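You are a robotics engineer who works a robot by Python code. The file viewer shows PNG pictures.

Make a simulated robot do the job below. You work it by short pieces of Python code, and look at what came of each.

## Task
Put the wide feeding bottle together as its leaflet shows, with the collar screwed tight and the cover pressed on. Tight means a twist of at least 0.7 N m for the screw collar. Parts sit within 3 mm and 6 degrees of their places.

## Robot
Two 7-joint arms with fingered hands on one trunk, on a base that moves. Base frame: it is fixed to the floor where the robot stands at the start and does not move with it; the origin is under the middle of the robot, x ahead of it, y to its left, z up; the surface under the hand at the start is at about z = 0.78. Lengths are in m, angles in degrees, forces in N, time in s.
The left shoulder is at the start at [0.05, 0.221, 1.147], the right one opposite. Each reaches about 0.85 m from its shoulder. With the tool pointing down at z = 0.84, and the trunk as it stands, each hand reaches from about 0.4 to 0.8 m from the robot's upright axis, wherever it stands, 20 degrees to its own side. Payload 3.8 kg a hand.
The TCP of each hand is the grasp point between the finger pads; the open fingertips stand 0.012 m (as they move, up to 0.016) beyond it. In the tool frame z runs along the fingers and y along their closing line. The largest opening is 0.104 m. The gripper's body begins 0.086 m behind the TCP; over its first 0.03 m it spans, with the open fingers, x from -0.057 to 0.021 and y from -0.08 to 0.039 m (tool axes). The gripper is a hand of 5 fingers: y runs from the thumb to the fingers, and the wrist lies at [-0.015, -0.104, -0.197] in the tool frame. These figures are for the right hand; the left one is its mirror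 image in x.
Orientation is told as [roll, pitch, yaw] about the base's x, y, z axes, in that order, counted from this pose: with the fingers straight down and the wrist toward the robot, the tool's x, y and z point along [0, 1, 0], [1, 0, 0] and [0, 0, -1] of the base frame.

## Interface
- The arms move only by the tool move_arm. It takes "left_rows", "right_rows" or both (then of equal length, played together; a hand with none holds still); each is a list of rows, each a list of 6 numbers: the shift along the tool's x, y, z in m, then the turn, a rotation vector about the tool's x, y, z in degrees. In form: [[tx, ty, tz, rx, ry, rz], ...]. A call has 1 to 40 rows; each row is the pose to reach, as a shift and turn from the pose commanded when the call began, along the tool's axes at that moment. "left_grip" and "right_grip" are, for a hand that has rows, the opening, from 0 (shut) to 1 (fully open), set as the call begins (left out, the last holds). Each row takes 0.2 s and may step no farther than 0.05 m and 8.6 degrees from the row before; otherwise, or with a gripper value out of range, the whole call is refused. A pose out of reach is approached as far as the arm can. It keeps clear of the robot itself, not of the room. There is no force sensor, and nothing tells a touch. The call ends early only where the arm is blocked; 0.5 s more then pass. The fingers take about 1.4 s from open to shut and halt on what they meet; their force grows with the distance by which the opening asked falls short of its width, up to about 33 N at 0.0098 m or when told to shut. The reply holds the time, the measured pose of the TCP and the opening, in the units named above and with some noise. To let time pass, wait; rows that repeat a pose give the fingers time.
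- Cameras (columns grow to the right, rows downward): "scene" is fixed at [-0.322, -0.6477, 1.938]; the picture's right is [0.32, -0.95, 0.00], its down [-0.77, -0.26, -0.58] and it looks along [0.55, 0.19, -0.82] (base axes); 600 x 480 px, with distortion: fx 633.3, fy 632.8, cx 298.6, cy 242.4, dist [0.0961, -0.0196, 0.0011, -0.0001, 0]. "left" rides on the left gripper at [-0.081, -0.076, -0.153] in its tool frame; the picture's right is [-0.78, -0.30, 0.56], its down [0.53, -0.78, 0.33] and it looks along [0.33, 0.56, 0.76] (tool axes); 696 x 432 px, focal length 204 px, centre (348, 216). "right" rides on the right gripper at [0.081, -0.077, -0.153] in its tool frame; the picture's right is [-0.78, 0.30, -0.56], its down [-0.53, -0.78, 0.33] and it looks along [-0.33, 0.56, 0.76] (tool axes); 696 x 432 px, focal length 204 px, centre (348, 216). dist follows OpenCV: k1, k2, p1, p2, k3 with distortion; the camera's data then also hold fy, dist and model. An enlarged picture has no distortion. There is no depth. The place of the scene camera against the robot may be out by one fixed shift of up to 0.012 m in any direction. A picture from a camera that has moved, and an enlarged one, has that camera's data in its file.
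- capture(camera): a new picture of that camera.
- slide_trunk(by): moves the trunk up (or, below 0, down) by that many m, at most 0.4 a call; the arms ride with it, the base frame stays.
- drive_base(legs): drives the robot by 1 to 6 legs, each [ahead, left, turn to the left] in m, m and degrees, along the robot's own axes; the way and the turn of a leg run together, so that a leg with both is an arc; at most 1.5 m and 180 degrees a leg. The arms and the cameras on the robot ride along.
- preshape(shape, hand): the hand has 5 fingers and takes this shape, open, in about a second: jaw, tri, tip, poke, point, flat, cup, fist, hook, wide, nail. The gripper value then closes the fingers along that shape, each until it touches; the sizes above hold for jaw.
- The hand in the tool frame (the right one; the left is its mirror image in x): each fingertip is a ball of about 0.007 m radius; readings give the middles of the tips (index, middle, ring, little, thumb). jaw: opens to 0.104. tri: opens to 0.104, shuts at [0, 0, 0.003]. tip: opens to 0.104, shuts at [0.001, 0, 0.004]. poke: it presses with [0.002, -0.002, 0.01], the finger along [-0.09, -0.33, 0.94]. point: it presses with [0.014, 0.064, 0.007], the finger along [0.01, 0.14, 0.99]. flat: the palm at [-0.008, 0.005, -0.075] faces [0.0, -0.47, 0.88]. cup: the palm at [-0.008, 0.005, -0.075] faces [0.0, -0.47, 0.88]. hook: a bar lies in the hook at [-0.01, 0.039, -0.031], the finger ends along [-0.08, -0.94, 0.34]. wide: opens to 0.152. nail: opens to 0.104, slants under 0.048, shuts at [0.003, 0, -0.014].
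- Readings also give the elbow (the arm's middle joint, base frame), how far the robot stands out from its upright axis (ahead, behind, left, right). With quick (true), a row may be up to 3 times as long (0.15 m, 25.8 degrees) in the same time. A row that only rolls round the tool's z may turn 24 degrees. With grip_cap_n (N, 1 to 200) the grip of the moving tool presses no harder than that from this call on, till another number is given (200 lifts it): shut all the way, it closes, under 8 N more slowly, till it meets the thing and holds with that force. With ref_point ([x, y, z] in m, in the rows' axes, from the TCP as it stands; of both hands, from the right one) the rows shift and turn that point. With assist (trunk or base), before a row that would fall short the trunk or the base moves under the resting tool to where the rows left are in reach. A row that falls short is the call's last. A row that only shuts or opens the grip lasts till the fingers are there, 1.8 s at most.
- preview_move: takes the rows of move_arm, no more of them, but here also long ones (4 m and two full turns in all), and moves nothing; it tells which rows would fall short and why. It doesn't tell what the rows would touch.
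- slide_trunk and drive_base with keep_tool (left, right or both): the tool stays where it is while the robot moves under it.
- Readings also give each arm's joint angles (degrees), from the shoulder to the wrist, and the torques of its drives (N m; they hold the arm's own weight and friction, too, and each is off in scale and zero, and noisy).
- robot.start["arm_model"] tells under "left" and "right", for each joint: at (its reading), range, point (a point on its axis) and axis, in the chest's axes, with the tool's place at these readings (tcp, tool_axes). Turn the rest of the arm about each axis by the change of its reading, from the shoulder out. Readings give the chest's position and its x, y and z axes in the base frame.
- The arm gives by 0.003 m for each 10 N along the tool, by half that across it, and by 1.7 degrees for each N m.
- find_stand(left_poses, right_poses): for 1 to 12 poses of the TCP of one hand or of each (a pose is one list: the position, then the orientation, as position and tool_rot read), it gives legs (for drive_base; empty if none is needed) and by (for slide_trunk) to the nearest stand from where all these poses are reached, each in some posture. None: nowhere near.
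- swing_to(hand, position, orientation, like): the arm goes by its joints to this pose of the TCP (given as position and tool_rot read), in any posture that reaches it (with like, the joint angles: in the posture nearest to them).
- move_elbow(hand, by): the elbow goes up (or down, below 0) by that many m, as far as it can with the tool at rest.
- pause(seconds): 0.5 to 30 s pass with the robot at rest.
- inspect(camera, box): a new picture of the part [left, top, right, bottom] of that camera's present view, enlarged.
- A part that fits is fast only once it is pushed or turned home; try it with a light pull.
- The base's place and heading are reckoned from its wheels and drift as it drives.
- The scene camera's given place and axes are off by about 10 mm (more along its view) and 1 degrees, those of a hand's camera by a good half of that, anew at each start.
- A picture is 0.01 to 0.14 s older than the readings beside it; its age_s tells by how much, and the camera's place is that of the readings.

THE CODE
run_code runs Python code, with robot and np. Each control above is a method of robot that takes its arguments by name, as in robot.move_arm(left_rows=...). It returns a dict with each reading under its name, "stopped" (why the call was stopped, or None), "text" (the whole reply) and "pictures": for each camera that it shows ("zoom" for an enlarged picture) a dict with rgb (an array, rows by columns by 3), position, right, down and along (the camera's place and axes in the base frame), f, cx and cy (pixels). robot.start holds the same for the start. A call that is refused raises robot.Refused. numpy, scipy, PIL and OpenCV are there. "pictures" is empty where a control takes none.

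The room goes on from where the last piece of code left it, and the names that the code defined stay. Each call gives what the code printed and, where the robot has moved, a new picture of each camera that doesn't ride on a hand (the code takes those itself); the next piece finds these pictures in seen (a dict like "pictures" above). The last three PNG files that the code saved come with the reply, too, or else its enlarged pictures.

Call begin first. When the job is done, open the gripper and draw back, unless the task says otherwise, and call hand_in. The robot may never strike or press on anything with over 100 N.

Request:
begin()

```text
The code runs in /workdir/runs/start0.
t: 0.0
left_position: [0.4891, -0.0611, 1.1459]
left_tool_rot: [-0.1, 0.0, -0.1]
left_opening: 0.1037
left_shape: jaw
left_fingertips: [[-0.0062, 0.0574, 0.0027], [0.0107, 0.0592, 0.0039], [0.0287, 0.0602, 0.0], [0.0439, 0.0581, -0.0184], [-0.0005, -0.0594, 0.0011]]
left_joint angles: [97.4, 5.4, -56.0, 92.8, 49.5, -115.2, 66.3]
left_joint torques: [16.0, -0.37, 6.58, 0.78, -0.85, 0.55, -0.03]
left_elbow: [0.3446, 0.2261, 1.1591]
right_position: [0.348, -0.4848, 1.1056]
right_tool_rot: [0.0, 0.0, 0.0]
right_opening: 0.1034
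right_shape: jaw
right_fingertips: [[0.0057, 0.0584, 0.003], [-0.0111, 0.0589, 0.0039], [-0.028, 0.0591, -0.0001], [-0.0442, 0.0576, -0.0189], [0.0005, -0.0593, 0.0023]]
right_joint angles: [13.5, 58.5, 51.9, 117.7, 72.1, -115.2, 2.0]
right_joint torques: [5.84, 11.6, 4.69, 2.52, 0.0, 0.96, -0.36]
right_elbow: [0.079, -0.4813, 1.0159]
trunk travel left (down, up): [-0.225, 0.231]
robot x, y, heading: [0.0026, -0.0024, 0.3]
stands out: [0.565, 0.324, 0.304, 0.547]
chest position: [0.0117, -0.0003, 1.1526]
chest axes: [[0.99, 0.0, -0.1411], [0.0, 1.0, 0.0001], [0.1411, -0.0001, 0.99]]
at 0 s; pictures: scene
```

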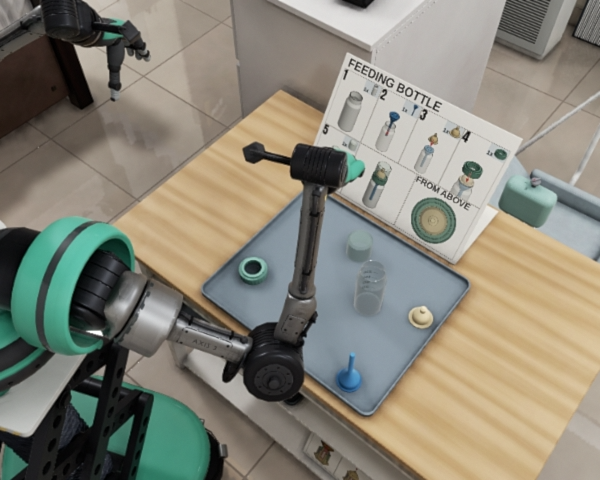

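```python
import json
print(robot.start.keys())
print(robot.start["arm_model"])
from PIL import Image
def save(p,name):
    Image.fromarray(p['rgb']).save(name)
r=robot.inspect(camera="scene",box=[310,45,530,265]); print(r.keys()); print(r['text']); save(r['pictures']['zoom'],'a.png')
r=robot.inspect(camera="scene",box=[200,200,480,420]); save(r['pictures']['zoom'],'b.png')
print({k:v for k,v in r['pictures']['zoom'].items() if k!='rgb'})
```

```text
dict_keys(['stopped', 'text', 't', 'left_position', 'left_tool_rot', 'left_opening', 'left_shape', 'left_fingertips', 'left_joint angles', 'left_joint torques', 'left_elbow', 'right_position', 'right_tool_rot', 'right_opening', 'right_shape', 'right_fingertips', 'right_joint angles', 'right_joint torques', 'right_elbow', 'trunk travel left (down, up)', 'robot x, y, heading', 'stands out', 'chest position', 'chest axes', 'pictures', 'arm_model'])
{'left': {'at': [97.44, 5.41, -55.96, 92.85, 49.51, -115.17, 66.27], 'range': [[-66.0, 170.0], [-23.0, 147.0], [-147.0, 147.0], [2.0, 144.0], [-164.0, 164.0], [-115.0, 115.0], [-172.0, 172.0]], 'point': [[0.0397, 0.1522, 0.0002], [0.0397, 0.2213, 0.0002], [0.1262, 0.2295, 0.0115], [0.3281, 0.2244, 0.0546], [0.3526, 0.139, 0.1179], [0.3428, -0.0458, 0.2424], [0.3817, -0.0458, 0.2035]], 'axis': [[0.0, -1.0, 0.0001], [-0.1298, 0.0001, 0.9915], [-0.9871, -0.0942, -0.1292], [0.1598, -0.5574, -0.8147], [0.0443, 0.8285, -0.5582], [-0.6462, -0.4024, -0.6485], [-0.7084, 0.0001, 0.7058]], 'slides': [False, False, False, False, False, False, False], 'tcp': [0.474, -0.0608, 0.0618], 'tool_axes': [[0.0, 1.0, -0.0001], [0.99, 0.0, 0.141], [0.141, -0.0001, -0.99]]}, 'right': {'at': [13.47, 58.48, 51.86, 117.71, 72.09, -115.17, 2.04], 'range': [[-66.0, 170.0], [-23.0, 147.0], [-147.0, 147.0], [2.0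, 144.0], [-164.0, 164.0], [-115.0, 115.0], [-172.0, 172.0]], 'point': [[0.0397, -0.1519, 0.0002], [0.0397, -0.2209, 0.0003], [0.0504, -0.2956, -0.0443], [0.0884, -0.4821, -0.1246], [0.1331, -0.5066, -0.0282], [0.2081, -0.4994, 0.1817], [0.2471, -0.4993, 0.1429]], 'axis': [[0.0, -1.0, 0.0001], [-0.9724, 0.0, -0.2332], [0.1219, -0.8525, -0.5083], [-0.8876, -0.3228, 0.3285], [0.3365, 0.0325, 0.9411], [0.0262, -0.9993, 0.0251], [0.7089, 0.0009, -0.7053]], 'slides': [False, False, False, False, False, False, False], 'tcp': [0.3394, -0.4842, 0.0012], 'tool_axes': [[-0.0012, 1.0, 0.0001], [0.9899, 0.0011, 0.1417], [0.1417, 0.0003, -0.9899]]}}
dict_keys(['stopped', 'text', '2.19 times; it has an f, cx and cy of its own', 'pictures'])
2.19 times; it has an f, cx and cy of its own
{'position': array([-0.322 , -0.6477,  1.938 ]), 'right': array([ 0.3215, -0.9469,  0.    ]), 'down': array([-0.7738, -0.2628, -0.5764]), 'along': array([ 0.5458,  0.1853, -0.8172]), 'f': 1365.2, 'cx': 212.0, 'cy': 95.1, 'age_s': 0.042}
at 0 s; pictures: a.png, b.png
```

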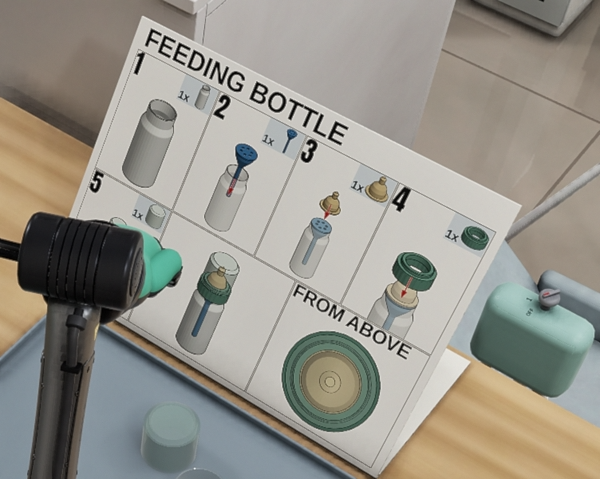

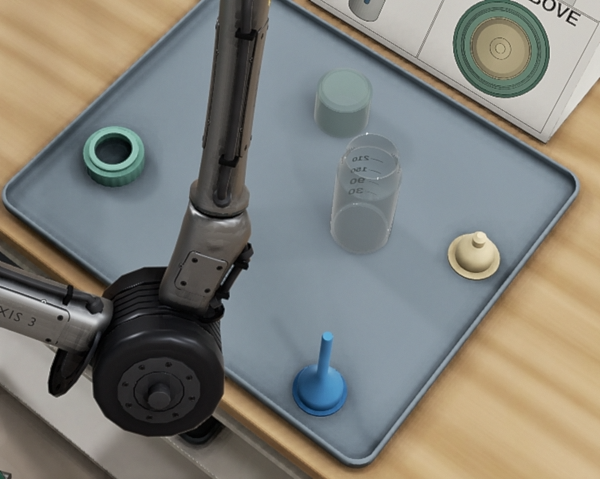

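```python
ims=[]
for box in ([230,245,280,295],[330,220,400,325],[395,290,445,340],[320,345,380,400]):
    r=robot.inspect(camera="scene",box=box); ims.append(r['pictures']['zoom']['rgb']); print(ims[-1].shape)
W=Image.new('RGB',(1200,960))
for i,im in enumerate(ims): W.paste(Image.fromarray(im),((i%2)*600,(i//2)*480))
W.save('a.png')
l=robot.capture(camera='left'); save(l['pictures']['left'],'b.png')
rr=robot.capture(camera='right'); save(rr['pictures']['right'],'c.png')
print({k:v for k,v in rr['pictures']['right'].items() if k!='rgb'})
```

```text
(479, 600, 3)
(479, 600, 3)
(479, 600, 3)
(479, 600, 3)
{'position': array([ 0.271 , -0.4029,  1.258 ]), 'right': array([ 0.2964, -0.7763,  0.5563]), 'down': array([-0.7763, -0.5351, -0.3331]), 'along': array([ 0.5563, -0.3331, -0.7613]), 'f': 204.4, 'cx': 348.0, 'cy': 216.0, 'age_s': 0.049}
at 0 s; pictures: a.png, b.png, c.png
```

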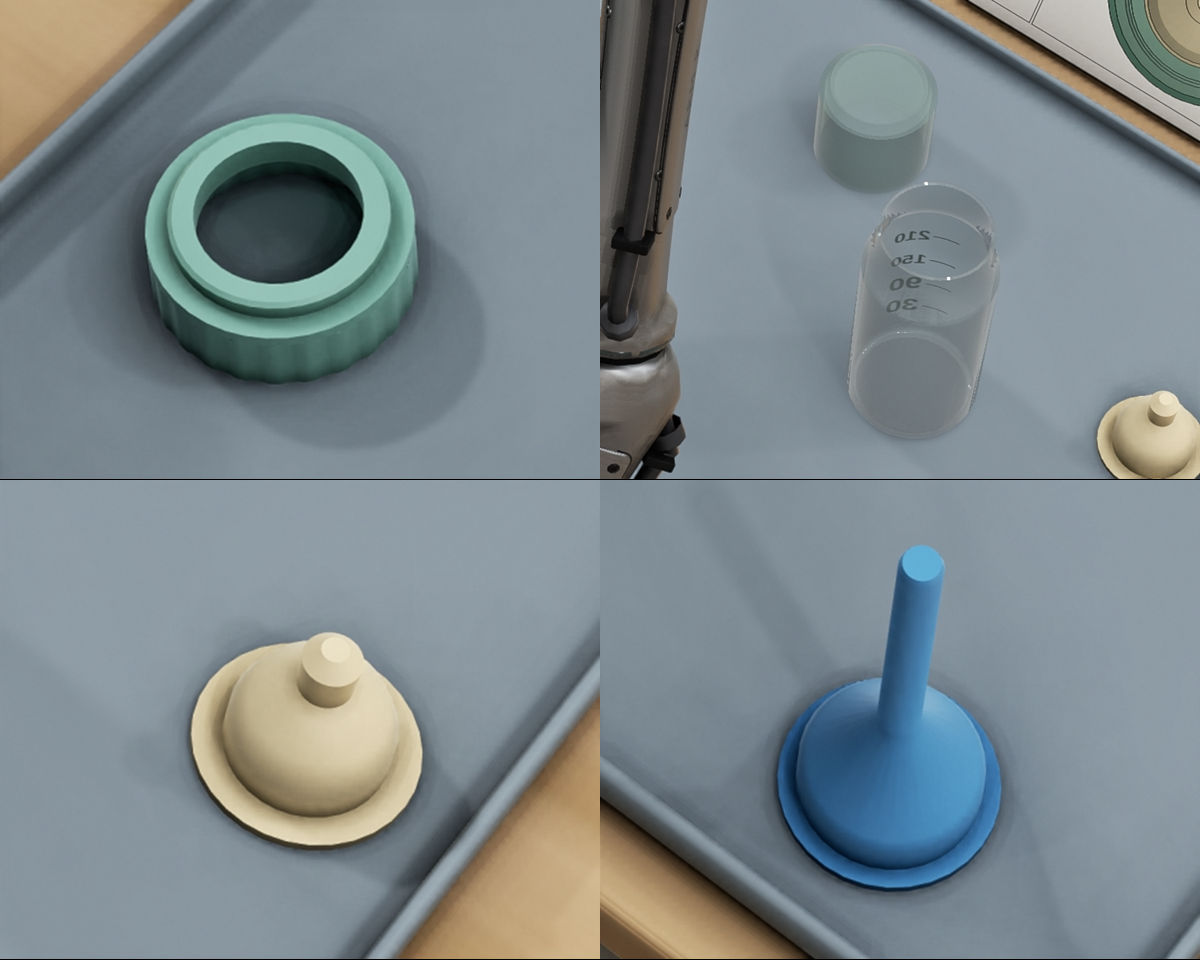

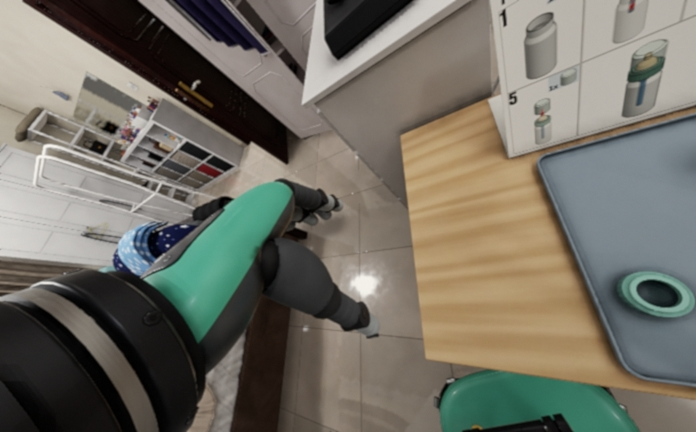

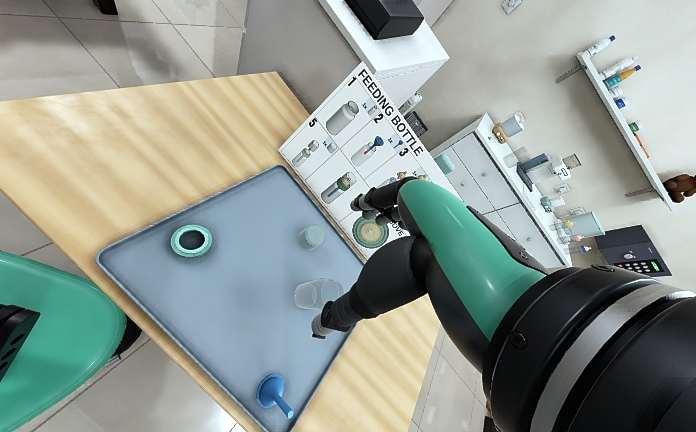

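```python
from scipy.spatial.transform import Rotation as Rot
import cv2, time
np.set_printoptions(precision=4,suppress=True,linewidth=160)
R0=np.array([[0,1,0],[1,0,0],[0,0,-1]],float).T
def R_of(rpy): return Rot.from_euler('xyz',rpy,degrees=True).as_matrix()@R0
def rpy_of(R): return Rot.from_matrix(R@R0.T).as_euler('xyz',degrees=True)
def ray(p,u,v):
    if 'dist' in p and p.get('dist') is not None:
        K=np.array([[p['f'],0,p['cx']],[0,p.get('fy',p['f']),p['cy']],[0,0,1]])
        x,y=cv2.undistortPoints(np.array([[[u,v]]],float),K,np.array(p['dist'],float))[0,0]
    else:
        x=(u-p['cx'])/p['f']; y=(v-p['cy'])/p['f']
    d=np.array(p['along'])+x*np.array(p['right'])+y*np.array(p['down'])
    return np.array(p['position']),d/np.linalg.norm(d)
def onz(p,u,v,z):
    o,d=ray(p,u,v); return o+d*(z-o[2])/d[2]
def proj(p,X):
    X=np.atleast_2d(X)-np.array(p['position'])
    c=np.stack([X@np.array(p['right']),X@np.array(p['down']),X@np.array(p['along'])],1)
    if p.get('dist') is not None:
        K=np.array([[p['f'],0,p['cx']],[0,p.get('fy',p['f']),p['cy']],[0,0,1]])
        return cv2.projectPoints(c,np.zeros(3),np.zeros(3),K,np.array(p['dist'],float))[0][:,0]
    return np.stack([p['cx']+p['f']*c[:,0]/c[:,2],p['cy']+p['f']*c[:,1]/c[:,2]],1)
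def tri(rays):
    A=np.zeros((3,3));b=np.zeros(3)
    for o,d in rays:
        M=np.eye(3)-np.outer(d,d);A+=M;b+=M@o
    X=np.linalg.solve(A,b)
    return X,[np.linalg.norm((np.eye(3)-np.outer(d,d))@(X-o)) for o,d in rays]
S=robot.start['pictures']['scene']; print({k:v for k,v in S.items() if k!='rgb'})
PL=l['pictures']['left'];PR=rr['pictures']['right']
for n,uv in dict(collar=(253.5,272),bottle=(368,303),cover=(358,253),teat=(420.5,318),vent=(348.5,380),tray1=(200,290),tray2=(368,416),tray3=(471,283),leafR=(455,264)).items():
    print(n,onz(S,*uv,0.785))
print(tri([ray(S,253.5,267),ray(PL,657,292),ray(PR,191,240)]))
print(tri([ray(S,352.5,353),ray(PR,291,415)]))
print(tri([ray(S,359.5,239),ray(PR,316,236)]))
```

```text
{'position': array([-0.322 , -0.6477,  1.938 ]), 'right': array([ 0.3215, -0.9469,  0.    ]), 'down': array([-0.7738, -0.2628, -0.5764]), 'along': array([ 0.5458,  0.1853, -0.8172]), 'f': 633.3, 'cx': 298.6, 'cy': 242.4, 'fy': 632.8, 'dist': array([ 0.0961, -0.0196,  0.0011, -0.0001,  0.    ]), 'model': 'radial', 'age_s': 0.042}
collar [ 0.3429 -0.3193  0.785 ]
bottle [ 0.3482 -0.5728  0.785 ]
cover [ 0.4631 -0.5192  0.785 ]
teat [ 0.349  -0.6832  0.785 ]
vent [ 0.1722 -0.5813  0.785 ]
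tray1 [ 0.2648 -0.2288  0.785 ]
tray2 [ 0.1164 -0.6347  0.785 ]
tray3 [ 0.4659 -0.7656  0.785 ]
leafR [ 0.5028 -0.725   0.785 ]
(array([ 0.3574, -0.3237,  0.7923]), [np.float64(0.00958635879367956), np.float64(0.004919539923849495), np.float64(0.004840272009997703)])
(array([ 0.1835, -0.5853,  0.8909]), [np.float64(0.007147754561071022), np.float64(0.007147754561071001)])
(array([ 0.466 , -0.522 ,  0.8459]), [np.float64(0.007863073538702742), np.float64(0.007863073538702517)])
at 0 s; pictures: none, as the robot has not moved
```

```python
r=robot.inspect(camera="scene",box=[60,280,400,480]); Z=r['pictures']['zoom']; save(Z,'a.png')
r=robot.inspect(camera="right",box=[0,200,290,432]); Z2=r['pictures']['zoom']; save(Z2,'b.png')
r=robot.inspect(camera="left",box=[480,0,696,160]); save(r['pictures']['zoom'],'c.png')
for n,uv in dict(tabL=(112,222),tabE=(400,455),tabFarL=(282,89)).items(): print(n,onz(S,*uv,0.78))
AM=robot.start['arm_model']
def fk_chest(side,q):
    m=AM[side]; R=np.eye(3); t=np.zeros(3); pts=[];axs=[]
    for i in range(7):
        a=np.array(m['axis'][i]);a=a/np.linalg.norm(a);p=np.array(m['point'][i])
        pts.append(R@p+t);axs.append(R@a)
        Ri=Rot.from_rotvec(a*np.radians(q[i]-m['at'][i])).as_matrix()
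        t=R@(p-Ri@p)+t; R=R@Ri
    return R@np.array(m['tcp'])+t, R@np.array(m['tool_axes']).T, np.array(pts),np.array(axs)
def fk(side,q,cp,cR):
    p,R,pts,axs=fk_chest(side,q)
    return cp+cR@p,cR@R,pts@cR.T+cp,axs@cR.T
st=robot.start
cp=np.array(st['chest position']);cR=np.array(st['chest axes']).T
for s in('left','right'):
    p,R,pts,axs=fk(s,st[s+'_joint angles'],cp,cR);print(p,rpy_of(R));print(pts)
```

```text
tabL [0.3691 0.0344 0.78  ]
tabE [ 0.0687 -0.7068  0.78  ]
tabFarL [ 0.9145 -0.1809  0.78  ]
[ 0.4898 -0.061   1.1463] [0.0419 0.081  0.0771]
[[ 0.051   0.1519  1.1472]
 [ 0.051   0.221   1.1472]
 [ 0.1383  0.2292  1.1461]
 [ 0.3442  0.224   1.1602]
 [ 0.3775  0.1386  1.2193]
 [ 0.3857 -0.0463  1.3438]
 [ 0.4186 -0.0462  1.2997]]
[ 0.3477 -0.4847  1.1062] [-0.008  -0.0654  0.0777]
[[ 0.051  -0.1522  1.1472]
 [ 0.051  -0.2212  1.1473]
 [ 0.0554 -0.2959  1.1016]
 [ 0.0817 -0.4824  1.0168]
 [ 0.1394 -0.507   1.106 ]
 [ 0.2431 -0.4998  1.3034]
 [ 0.2762 -0.4997  1.2595]]
at 0 s; pictures: a.png, b.png, c.png
```

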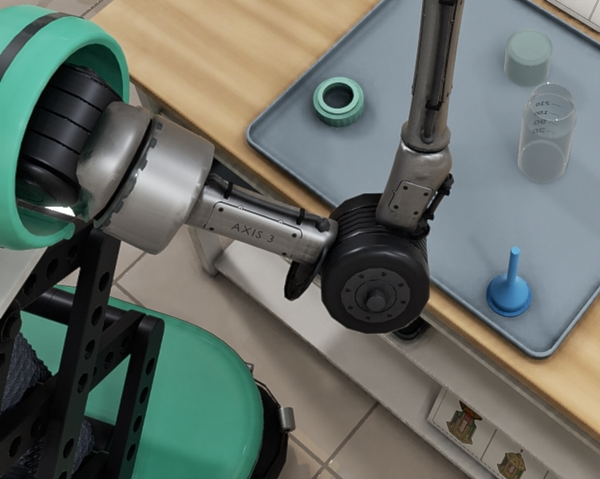

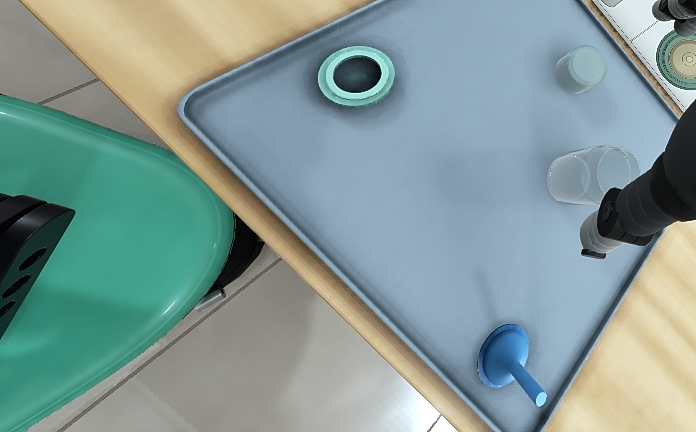

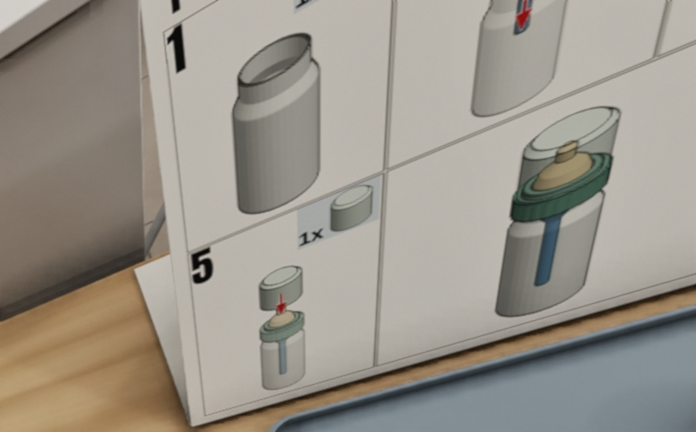

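```python
print(tri([ray(Z,287,420),ray(Z2,213,298)]))
print(onz(Z,212,272,0.0),onz(Z,212,272,0.1), onz(Z,270,400,0.2))
def rod(a,th):
    K=np.array([[0,-a[2],a[1]],[a[2],0,-a[0]],[-a[1],a[0],0]]);return np.eye(3)+np.sin(th)*K+(1-np.cos(th))*K@K
AMn={s:dict(ax=np.array([np.array(a)/np.linalg.norm(a) for a in AM[s]['axis']]),pt=np.array(AM[s]['point']),at=np.array(AM[s]['at']),rg=np.array(AM[s]['range']),tcp=np.array(AM[s]['tcp']),TR=np.array(AM[s]['tool_axes']).T) for s in AM}
def fk_chest(side,q):
    m=AMn[side]; R=np.eye(3); t=np.zeros(3); pts=np.zeros((7,3));axs=np.zeros((7,3))
    for i in range(7):
        a=m['ax'][i];p=m['pt'][i]
        pts[i]=R@p+t;axs[i]=R@a
        Ri=rod(a,np.radians(q[i]-m['at'][i]))
        t=R@(p-Ri@p)+t; R=R@Ri
    return R@m['tcp']+t, R@m['TR'], pts,axs
def ik(side,P,Rt,cp,cR,q0,margin=3,it=60):
    P=cR.T@(np.array(P)-cp);Rt=cR.T@Rt;q=np.array(q0,float);rg=AMn[side]['rg']
    for k in range(it):
        p,R,pts,axs=fk_chest(side,q)
        e=np.r_[P-p,0.3*Rot.from_matrix(Rt@R.T).as_rotvec()]
        if np.linalg.norm(e)<5e-4: return q,np.linalg.norm(e)
        J=np.r_[np.cross(axs,p-pts).T,0.3*axs.T]
        dq=J.T@np.linalg.solve(J@J.T+1e-3*np.eye(6),e)
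        at=((q<=rg[:,0]+margin)&(dq<0))|((q>=rg[:,1]-margin)&(dq>0))
        if at.any():
            J[:,at]=0;dq=J.T@np.linalg.solve(J@J.T+1e-3*np.eye(6),e)
        dq=np.degrees(dq);dq*=min(1,20/max(1e-9,np.abs(dq).max()))
        q=np.clip(q+dq,rg[:,0]+margin,rg[:,1]-margin)
    return q,np.linalg.norm(e)
qR=[20,30,20,80,40,-60,0]
for X in ([0.58,-0.0,0.89],[0.58,-0.1,0.89],[0.5,-0.1,0.89],[0.58,-0.2,0.89]):
    print(X)
    q00,e=ik('right',X,R_of([0,0,30]),cp,cR,qR)
    for sg in(1,-1):
        q=q00
        for yaw in range(30,sg*200,sg*15):
            q2,e=ik('right',X,R_of([0,0,yaw]),cp,cR,q)
            if e>1e-3: break
            q=q2
        print('  ',yaw-sg*15,q.round(0),fk('right',q,cp,cR)[2][3])
```

```text
(array([ 0.0851, -0.3067,  0.3316]), [np.float64(0.004331125830172141), np.float64(0.004331125830172054)])
[ 0.3769 -0.0056  0.    ] [ 0.3408 -0.0388  0.1   ] [ 0.1393 -0.2467  0.2   ]
[0.58, -0.0, 0.89]
   120 [  78.   -4.  -35.   32.   69. -101.  -93.] [ 0.3324 -0.1862  1.0714]
   -45 [  52.  -14.  -35.   74.  -23. -110.   71.] [ 0.263  -0.1348  0.9634]
[0.58, -0.1, 0.89]
   135 [  83.    3.  -40.   24.   72. -112. -115.] [ 0.3391 -0.2168  1.0912]
   -60 [  46.  -13.  -21.   81.  -37. -112.   67.] [ 0.2476 -0.1446  0.9431]
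[0.5, -0.1, 0.89]
   180 [  99.   13. -103.   57.  116. -112. -150.] [ 0.342  -0.2596  1.1437]
   -45 [  29.  -12.  -24.  108.  -40. -112.   49.] [ 0.1757 -0.149   0.8915]
[0.58, -0.2, 0.89]
   135 [  86.   16.  -60.   26.   92. -112. -122.] [ 0.3352 -0.2772  1.0998]
   -75 [  46.  -12.   -7.   83.  -46. -112.   66.] [ 0.2486 -0.1569  0.9398]
at 0 s; pictures: none, as the robot has not moved
```

```python
ST=dict(robot.start)
CMD={s:(np.array(ST[s+'_position']),R_of(ST[s+'_tool_rot'])) for s in('left','right')}
def upd(r):
    global ST
    if 'left_position' in r: ST=r
    return r
def meas(s): return np.array(ST[s+'_position']),R_of(ST[s+'_tool_rot'])
def sync(s=None):
    for k in ([s] if s else ['left','right']): CMD[k]=meas(k)
def chest(): return np.array(ST['chest position']),np.array(ST['chest axes']).T
def show(s):
    p,R=meas(s);pc,Rc=CMD[s]
    print(s,'t',ST['t'],'p',p,'rpy',ST[s+'_tool_rot'],'open',ST[s+'_opening'],'err mm',((p-pc)*1000).round(1),'deg',np.degrees(Rot.from_matrix(R@Rc.T).as_rotvec()).round(1),'q',ST[s+'_joint angles'],'STOP:' if ST['stopped'] else '',ST['stopped'] or '')
def path(s,wps,step=0.03,ang=6.0,n=None):
    p0,Ra=CMD[s];out=[]
    for P,R in wps:
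        P=p0 if P is None else np.array(P,float); R=Ra if R is None else (R_of(R) if np.ndim(R)==1 else R)
        rv=Rot.from_matrix(R@Ra.T).as_rotvec()
        k=n or max(1,int(np.ceil(max(np.linalg.norm(P-p0)/step,np.degrees(np.linalg.norm(rv))/ang))))
        for i in range(1,k+1):
            out.append((p0+(P-p0)*i/k,Rot.from_rotvec(rv*i/k).as_matrix()@Ra))
        p0,Ra=P,R
    return out
def torows(s,poses):
    p0,Ra=CMD[s]
    return [[float(x) for x in np.r_[Ra.T@(p-p0),np.degrees(Rot.from_matrix(Ra.T@R).as_rotvec())]] for p,R in poses]
def play(s,poses,grip=None,quiet=False,**kw):
    for i in range(0,len(poses),40):
        ch=poses[i:i+40];a={s+'_rows':torows(s,ch)}
        if grip is not None and i==0: a[s+'_grip']=float(grip)
        r=upd(robot.move_arm(**a,**kw)); CMD[s]=ch[-1]
        if r['stopped']:
            show(s);print(r['text'][:600]);sync(s);return r
    if not quiet: show(s)
    return r
def go(s,P=None,R=None,grip=None,step=0.03,ang=6.0,hold=0,**kw):
    ps=path(s,[(P,R)],step,ang);ps+=ps[-1:]*hold
    return play(s,ps,grip,**kw)
def prev(s,wps):
    ps=path(s,wps,0.1,20)
    r=robot.preview_move(**{s+'_rows':torows(s,ps)});print(r['text'][:700]);return r
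def cap(c):
    return robot.capture(camera=c)['pictures'][c]
def zoom(c,box):
    return robot.inspect(camera=c,box=[int(b) for b in box])['pictures']['zoom']
prev('right',[([0.36,-0.55,1.03],[0,0,-60])])
```

```text
every row is in reach
right fingertips at the last pose, as now bent (base frame): [[0.394, -0.597, 1.027], [0.379, -0.606, 1.026], [0.365, -0.615, 1.03], [0.351, -0.62, 1.049], [0.33, -0.498, 1.028]]
at 0 s; pictures: scene
```

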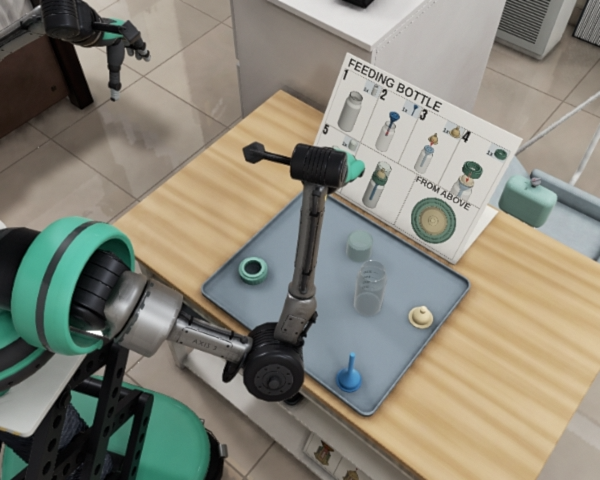

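```python
go('right',[0.30,-0.58,1.06],[0,0,-30]);print(ST['right_elbow'])
go('right',[0.22,-0.62,1.05],[0,0,-65]);print(ST['right_elbow'])
p=cap('right');save(p,'a.png')
from PIL import ImageDraw
im=Image.fromarray(p['rgb']);d=ImageDraw.Draw(im)
for a in range(0,360,10):
    u,v=proj(p,[-0.142+0.45*np.cos(np.radians(a)),-0.298+0.45*np.sin(np.radians(a)),0])[0];d.ellipse([u-2,v-2,u+2,v+2],fill='red')
im.save('a.png')
```

```text
right t 1.6 p [ 0.2992 -0.5794  1.0604] rpy [0.1, 0.0, -29.8] open 0.1034 err mm [-0.8  0.6  0.4] deg [ 0.1 -0.   0.2] q [-12.1, 53.2, 72.0, 118.1, 58.6, -107.3, 11.1]  
[0.0054, -0.4711, 0.9996]
right t 3.3 p [ 0.2202 -0.6202  1.0513] rpy [0.1, -0.2, -65.2] open 0.1034 err mm [ 0.2 -0.2  1.3] deg [-0.1 -0.2 -0.2] q [-37.6, 48.4, 89.1, 124.1, 51.4, -106.7, 38.7]  
[-0.0727, -0.4572, 1.0286]
at 3 s; pictures: scene, a.png
```

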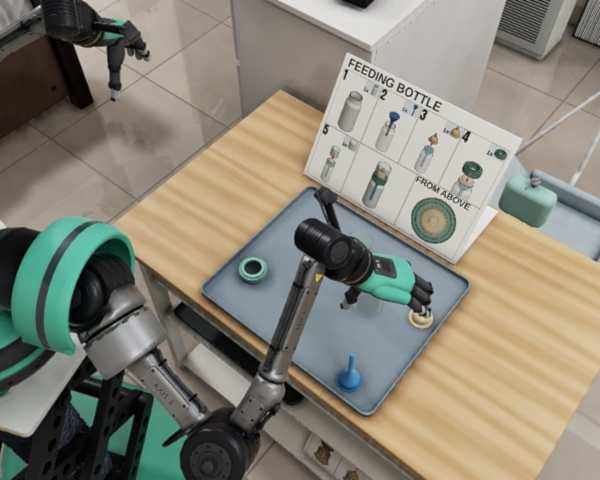

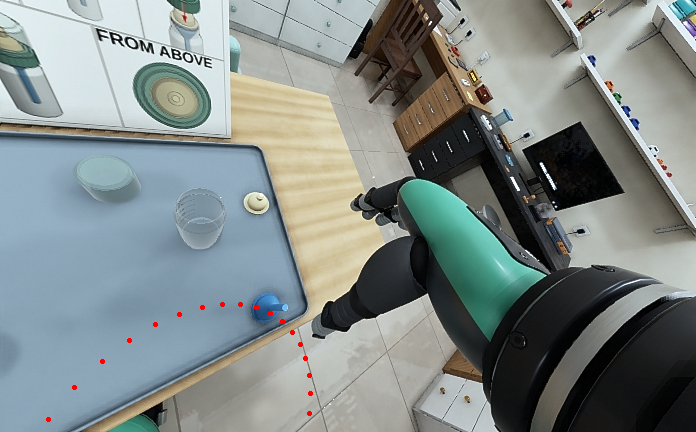

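```python
print(onz(p,414,408,0),onz(p,425,432,0),onz(p,445,365,0))
z=zoom('scene',[305,50,525,265]);
z1=zoom('scene',[305,125,420,225]);save(z1,'b.png')
z2=zoom('scene',[365,95,515,215]);save(z2,'c.png')
z3=zoom('right',[0,0,250,150]);save(z3,'a.png')
```

```text
[-1.1029 -1.0373  0.    ] [-1.2567 -0.9997  0.    ] [-1.2536 -1.4561  0.    ]
at 3 s; pictures: b.png, c.png, a.png
```

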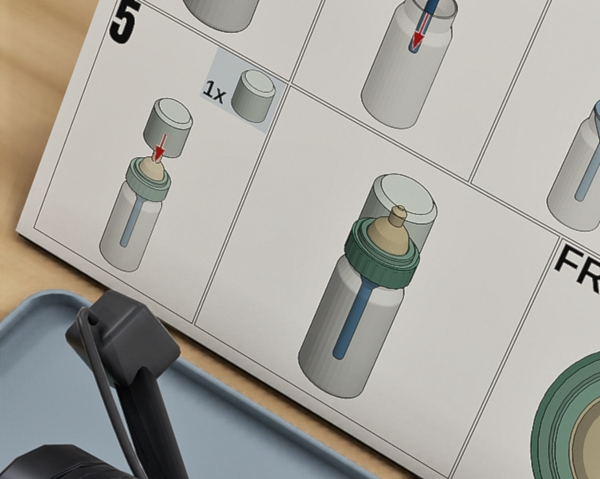

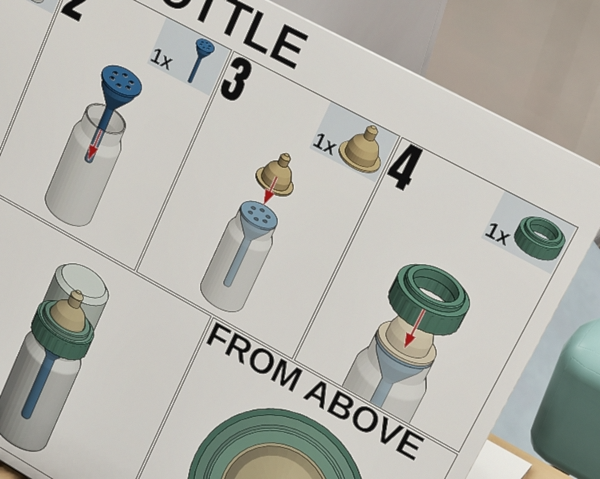

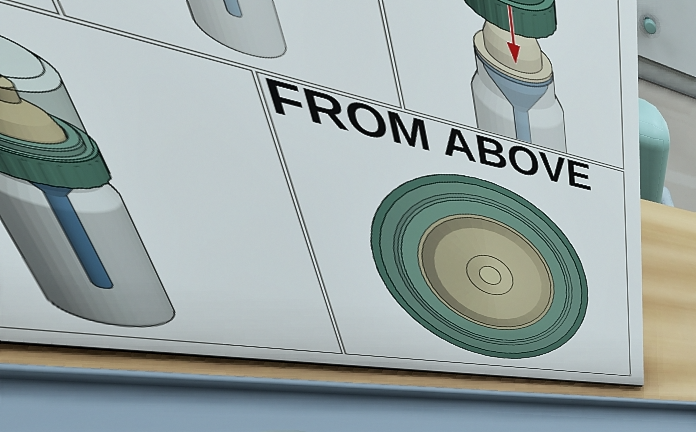

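```python
go('right',[0.36,-0.42,1.06],[0,0,0])
r=upd(robot.drive_base(legs=[[-0.03,0,0],[0,0,-22.3],[0,-0.32,0]]));print(r['text']);sync()
```

```text
right t 6.0 p [ 0.3576 -0.418   1.0594] rpy [0.2, 0.3, 0.2] open 0.1034 err mm [-2.4  2.  -0.6] deg [0.2 0.3 0.2] q [-31.8, 65.0, 74.2, 130.5, 83.5, -90.6, 16.2]  
t: 10.5
left_position: [0.2784, -0.5442, 1.1472]
left_tool_rot: [0.1, 0.0, -22.4]
left_opening: 0.1037
left_shape: jaw
left_fingertips: [[-0.0062, 0.0574, 0.0027], [0.0107, 0.0592, 0.0039], [0.0287, 0.0602, 0.0], [0.0439, 0.0581, -0.0184], [-0.0005, -0.0594, 0.0011]]
left_joint angles: [98.0, 5.2, -55.7, 92.7, 49.7, -115.5, 66.2]
left_joint torques: [15.95, 0.37, 6.44, 0.8, -0.81, 0.53, -0.07]
left_elbow: [0.2516, -0.2238, 1.1608]
right_position: [0.0194, -0.8249, 1.0604]
right_tool_rot: [0.4, 0.1, -22.4]
right_opening: 0.104
right_shape: jaw
right_fingertips: [[0.0057, 0.0584, 0.003], [-0.0111, 0.0589, 0.0039], [-0.028, 0.0591, -0.0001], [-0.0442, 0.0576, -0.0189], [0.0005, -0.0593, 0.0023]]
right_joint angles: [-31.8, 64.9, 74.2, 130.6, 83.4, -90.5, 16.3]
right_joint torques: [3.54, 8.04, 6.9, 0.75, -0.1, 0.89, -0.38]
right_elbow: [-0.3427, -0.756, 1.0626]
trunk travel left (down, up): [-0.222, 0.234]
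robot x, y, heading: [-0.1481, -0.3027, -22.2]
stands out: [0.565, 0.375, 0.352, 0.562]
chest position: [-0.1396, -0.3067, 1.1496]
chest axes: [[0.9149, -0.3769, -0.1444], [0.381, 0.9246, 0.0009], [0.1331, -0.0558, 0.9895]]
at 10 s; pictures: scene
```

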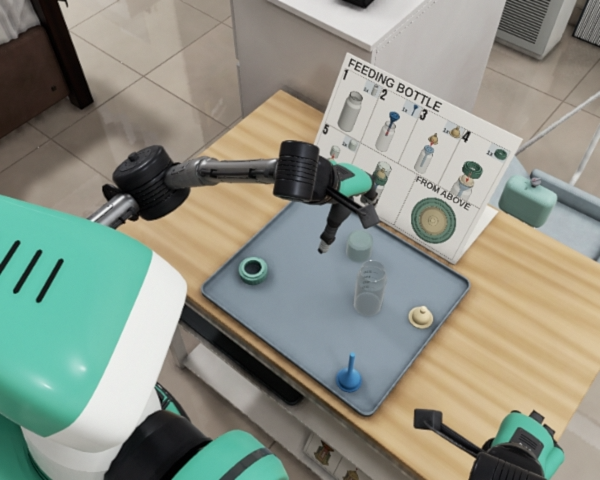

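```python
GO=np.array([-0.1481,-0.3027,0]);GR=Rot.from_euler('z',22.4,degrees=True).as_matrix()
def toR(X): return GR@(np.array(X,float)-GO)
def toB(X): return GR.T@np.array(X,float)+GO
def meas(s): return toR(ST[s+'_position']),GR@R_of(ST[s+'_tool_rot'])
def chest(): return toR(ST['chest position']),GR@np.array(ST['chest axes']).T
def cv(p):
    p=dict(p);p['position']=toR(p['position'])
    for k in('right','down','along'):p[k]=GR@np.array(p[k])
    return p
def cap(c):
    r=robot.capture(camera=c);p=cv(r['pictures'][c]);p['cam']=c;p['tool']={s:meas(s) for s in('left','right')};return p
def zoom(c,box):
    p=cv(robot.inspect(camera=c,box=[int(b) for b in box])['pictures']['zoom']);p['cam']=c;p['tool']={s:meas(s) for s in('left','right')};return p
def show(s):
    p,R=meas(s);pc,Rc=CMD[s]
    print(s,'t',ST['t'],'p',p,'rpy',rpy_of(R).round(1),'open',ST[s+'_opening'],'err mm',((p-pc)*1000).round(1),'deg',np.degrees(Rot.from_matrix(R@Rc.T).as_rotvec()).round(1),'q',ST[s+'_joint angles'],'elb',toR(ST[s+'_elbow']).round(2),('STOP: '+str(ST['stopped'])) if ST['stopped'] else '')
sync();show('left');show('right')
SR=cv(S)
for n,uv in dict(collar=(253.5,272),bottle=(368,303),cover=(358,253),teat=(420.5,318),vent=(348.5,380),tray1=(200,290),tray2=(368,416),tray3=(471,283),leafR=(455,264),leafL=(305,172)).items():
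    print(n,onz(SR,*uv,0.785))
print(robot.capture(camera='left').keys())
go('left',[0.50,0.25,1.05],[0,0,-30])
```

```text
left t 10.5 p [ 0.4863 -0.0608  1.1472] rpy [ 0.1  0.  -0. ] open 0.1037 err mm [0. 0. 0.] deg [0. 0. 0.] q [98.0, 5.2, -55.7, 92.7, 49.7, -115.5, 66.2] elb [0.34 0.23 1.16] 
right t 10.5 p [ 0.3539 -0.419   1.0604] rpy [ 0.4  0.1 -0. ] open 0.104 err mm [0. 0. 0.] deg [0. 0. 0.] q [-31.8, 64.9, 74.2, 130.6, 83.4, -90.5, 16.3] elb [-0.01 -0.49  1.06] 
collar [0.4603 0.1717 0.785 ]
bottle [ 0.5618 -0.0606  0.785 ]
cover [0.6475 0.0328 0.785 ]
teat [ 0.6046 -0.1624  0.785 ]
vent [ 0.4023 -0.1355  0.785 ]
tray1 [0.3536 0.2256 0.785 ]
tray2 [ 0.3711 -0.2062  0.785 ]
tray3 [ 0.744 -0.194  0.785]
leafR [ 0.7627 -0.1424  0.785 ]
leafL [0.75   0.2754 0.785 ]
dict_keys(['stopped', 'text', 'taken', 'pictures'])
left t 13.2 p [0.5023 0.2513 1.0483] rpy [  0.   -0.2 -29.9] open 0.1037 err mm [ 2.3  1.3 -1.7] deg [-0.1 -0.2  0.1] q [76.9, 70.1, -48.5, 112.7, 85.1, -75.8, 9.9] elb [0.17 0.49 1.12]
at 13 s; pictures: scene
```

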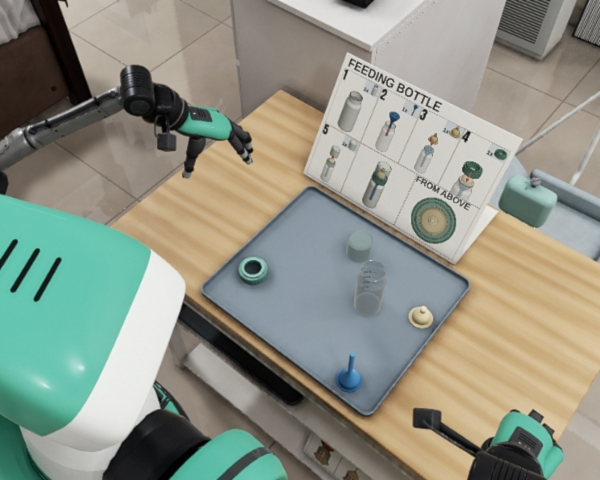

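```python
def settle(n=2):
    acc={s:[] for s in('left','right')}
    for i in range(n):
        upd(robot.pause(seconds=0.5))
        for s in acc: acc[s].append(meas(s))
    return {s:(np.mean([a[0] for a in acc[s]],0),Rot.from_matrix([a[1] for a in acc[s]]).mean().as_matrix()) for s in acc}
def boxaround(p,X,rad,minw=116):
    uv=proj(p,X)[0];d=(np.array(X)-p['position'])@p['along'];H,W=p['rgb'].shape[:2]
    if d<0.02: return None
    off=np.hypot(uv[0]-p['cx'],uv[1]-p['cy'])/p['f']
    h=max(p['f']*rad/d*np.sqrt(1+off**2),minw*H/W/2);w=h*W/H
    if not(0<uv[0]<W and 0<uv[1]<H): return None
    l=np.clip(uv[0]-w,0,W-2*w);t=np.clip(uv[1]-h,0,H-2*h)
    return [max(0,l),max(0,t),min(W,l+2*w),min(H,t+2*h)]
OBJ=dict(collar=([0.46,0.172,0.797],0.04),bottle=([0.562,-0.061,0.845],0.075),cover=([0.648,0.033,0.81],0.045),teat=([0.605,-0.162,0.80],0.04),vent=([0.402,-0.136,0.83],0.065),leaf=([0.80,0.06,0.9],0.16))
VIEWS=[]
def survey(s,names=OBJ):
    T=settle(3);p=cap(s);p['tool']=T;v=dict(side=s,full=p,T=T[s],z={})
    for n in names:
        b=boxaround(p,*OBJ[n])
        if b is not None:
            z=zoom(s,b);z['tool']=T;v['z'][n]=z
    VIEWS.append(v);return v
for P,rpy in [([0.42,-0.25,1.0],[0,0,30]),([0.45,-0.15,0.99],[0,0,75]),([0.55,-0.15,0.99],[0,-20,60]),([0.52,-0.05,0.99],[0,0,15]),([0.56,0.0,0.99],[0,-25,0])]:
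    go('right',P,rpy);survey('right');show('right')
def sheet(ims,name,cols=2,w=None):
    ims=[Image.fromarray(i) if isinstance(i,np.ndarray) else i for i in ims]
    if w: ims=[i.resize((w,int(i.height*w/i.width)),Image.LANCZOS) for i in ims]
    cw=max(i.width for i in ims);ch=max(i.height for i in ims)
    W=Image.new('RGB',(cw*cols,ch*((len(ims)+cols-1)//cols)))
    for k,i in enumerate(ims):W.paste(i,((k%cols)*cw,(k//cols)*ch))
    W.save(name)
sheet([v['full']['rgb'] for v in VIEWS],'a.png')
```

```text
right t 15.1 p [ 0.4195 -0.2478  0.9981] rpy [-0.1  0.2 29.8] open 0.104 err mm [-0.5  2.2 -1.9] deg [-0.2  0.1 -0.2] q [-33.9, 90.2, 52.1, 132.2, 88.0, -61.4, 14.6] elb [ 0.08 -0.51  1.15] 
right t 16.6 p [ 0.4197 -0.248   0.9981] rpy [-0.1  0.1 29.8] open 0.104 err mm [-0.3  2.  -1.9] deg [-0.1  0.  -0.2] q [-34.0, 90.1, 52.1, 132.3, 88.0, -61.4, 14.6] elb [ 0.08 -0.51  1.15] 
right t 18.7 p [ 0.4521 -0.1481  0.9891] rpy [-0.1  0.1 74.9] open 0.104 err mm [ 2.1  1.9 -0.9] deg [-0.1 -0.1 -0.1] q [-47.8, 117.7, 58.6, 113.1, 125.1, -52.3, -37.7] elb [ 0.19 -0.46  1.22] 
right t 20.2 p [ 0.4523 -0.1482  0.9887] rpy [-0.1  0.2 74.9] open 0.104 err mm [ 2.3  1.8 -1.3] deg [-0.2 -0.  -0.1] q [-47.8, 117.7, 58.6, 113.2, 125.1, -52.2, -37.6] elb [ 0.19 -0.46  1.22] 
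right t 21.7 p [ 0.5507 -0.1483  0.9875] rpy [ -0.1 -19.8  59.9] open 0.104 err mm [ 0.7  1.7 -2.5] deg [-0.2  0.  -0.1] q [-57.8, 118.2, 59.8, 101.4, 140.1, -31.5, -50.2] elb [ 0.2  -0.47  1.2 ] 
right t 23.2 p [ 0.5507 -0.1484  0.9873] rpy [  0.  -19.7  60.1] open 0.104 err mm [ 0.7  1.6 -2.7] deg [-0.3  0.1  0.1] q [-57.7, 118.2, 59.8, 101.4, 140.0, -31.6, -50.2] elb [ 0.2  -0.47  1.2 ] 
right t 25.5 p [ 0.5198 -0.0483  0.988 ] rpy [-0.3 -0.1 14.9] open 0.104 err mm [-0.2  1.7 -2. ] deg [-0.3 -0.2 -0.1] q [-44.9, 146.7, 56.2, 111.5, 78.6, -50.3, 68.7] elb [ 0.26 -0.36  1.29] 
right t 27.0 p [ 0.52   -0.0482  0.9876] rpy [-0.1 -0.1 15.1] open 0.104 err mm [-0.   1.8 -2.4] deg [-0.1 -0.1  0.1] q [-44.9, 146.7, 56.1, 111.5, 78.7, -50.0, 68.5] elb [ 0.26 -0.36  1.29] 
right t 28.8 p [ 0.5442 -0.0176  0.9899] rpy [ -1.  -15.5   6. ] open 0.104 err mm [-15.8 -17.6  -0.1] deg [-1.4  9.4  5.6] q [-65.4, 146.7, 75.2, 114.5, 46.2, -70.5, 87.5] elb [ 0.3  -0.36  1.21] 
right t 30.3 p [ 0.5444 -0.0176  0.9895] rpy [ -1.  -15.4   6. ] open 0.104 err mm [-15.6 -17.6  -0.5] deg [-1.4  9.5  5.6] q [-65.4, 146.7, 75.2, 114.5, 46.2, -70.5, 87.5] elb [ 0.3  -0.36  1.21]
at 30 s; pictures: scene, a.png
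```

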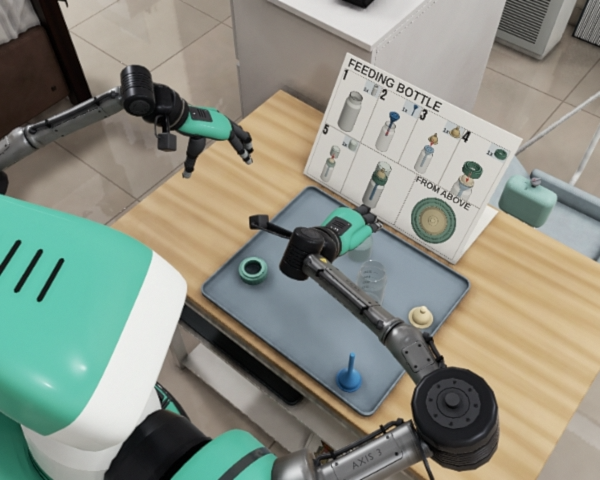

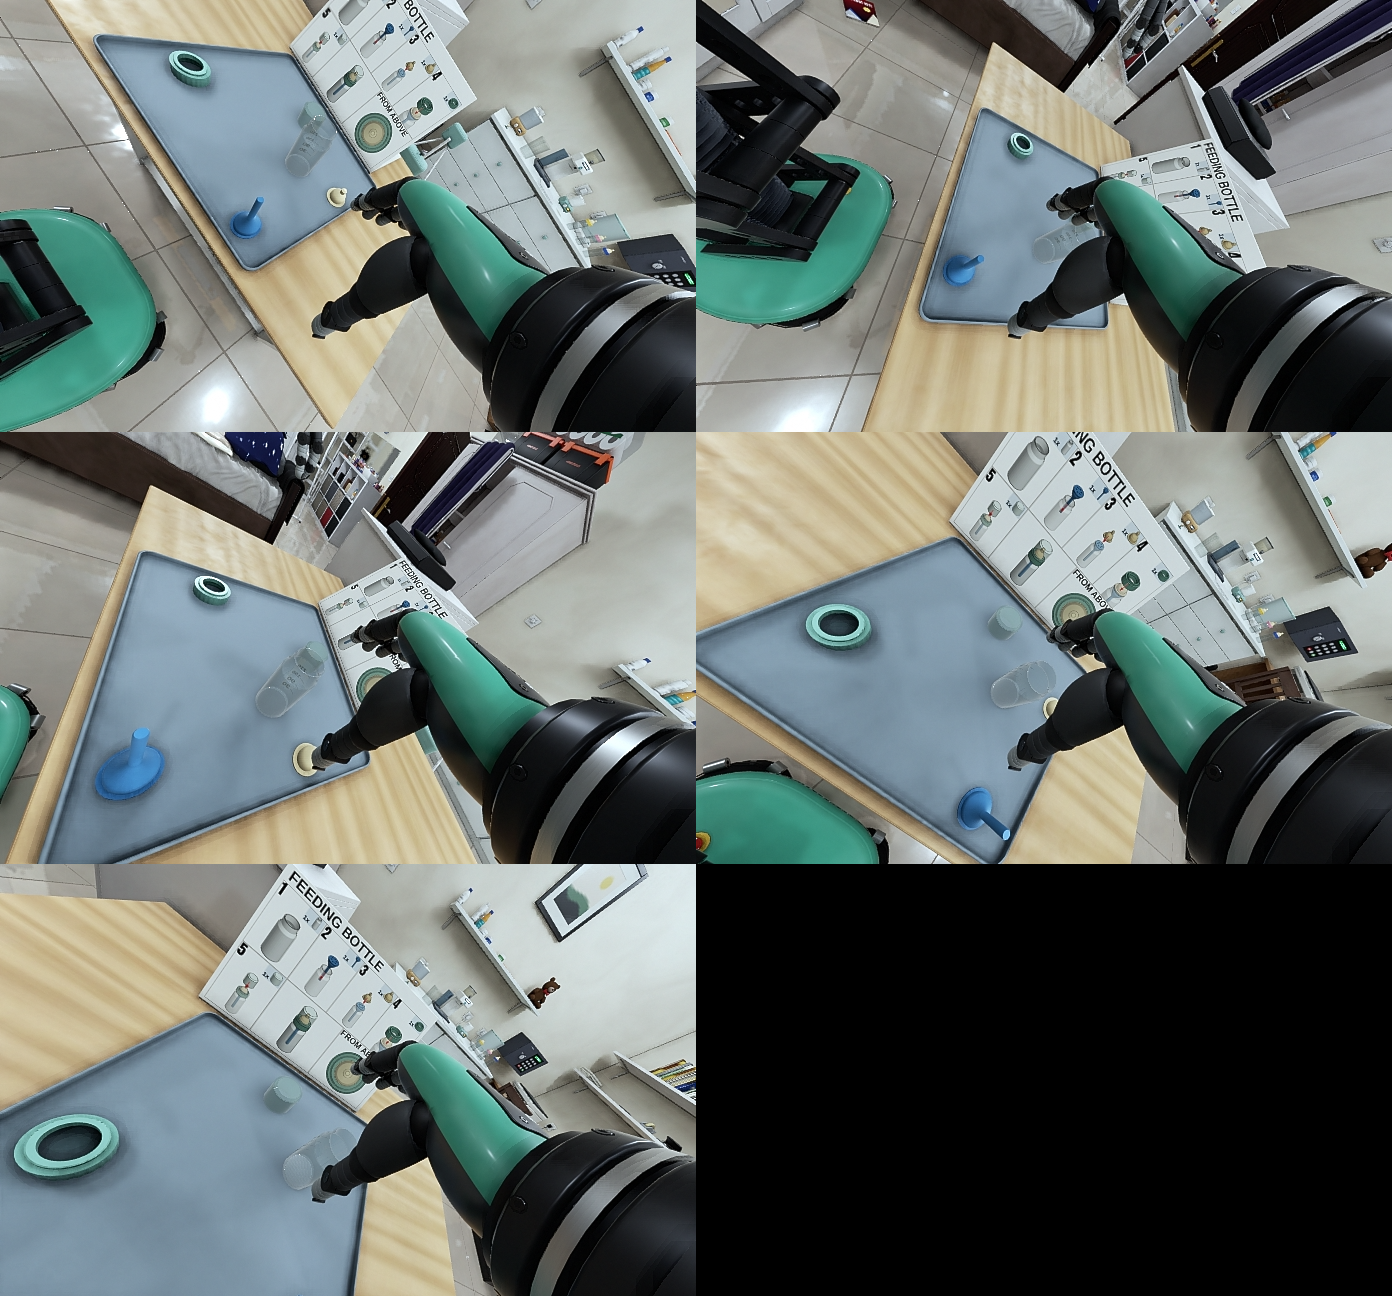

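```python
T=settle(2);CMD['right']=T['right']
r=go('right',[0.50,-0.12,1.0],[0,0,30]);print(r['text'][:300]);print([k for k in r if k not in robot.start])
r=upd(robot.move_elbow(hand='right',by=-0.2));print(r['text'][:200]);show('right')
```

```text
right t 32.8 p [ 0.4995 -0.1213  0.9984] rpy [-0.1 -0.3 29.9] open 0.104 err mm [-0.5 -1.3 -1.6] deg [ 0.1 -0.3 -0.1] q [-47.7, 125.6, 59.9, 117.6, 85.2, -48.2, 36.5] elb [ 0.21 -0.44  1.25] 
t: 32.8
left_position: [0.4119, -0.262, 1.0482]
left_tool_rot: [0.0, -0.2, -52.2]
left_opening: 0.1037
left_shape: jaw
left_fingertips: [[-0.0062, 0.0574, 0.0027], [0.0107, 0.0592, 0.0039], [0.0287, 0.0602, 0.0], [0.0439, 0.0581, -0.0184], [-0.0005, -0.0594, 0.0011]]
left_joint angles: [77.4, 70.2, 
["right joints allow a turn about the tool's z of"]
t: 34.0
left_position: [0.4098, -0.2617, 1.0492]
left_tool_rot: [0.0, -0.2, -52.3]
left_opening: 0.1037
left_shape: jaw
left_fingertips: [[-0.0062, 0.0574, 0.0027], [0.0107, 0.0592, 0.0039], [0.0287, 
right t 34.0 p [ 0.4993 -0.121   0.9986] rpy [-0.2 -0.2 29.8] open 0.104 err mm [-0.7 -1.  -1.4] deg [-0.1 -0.3 -0.2] q [-65.5, 122.0, 81.1, 117.7, 79.4, -58.5, 34.9] elb [ 0.22 -0.45  1.19]
at 34 s; pictures: scene
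```

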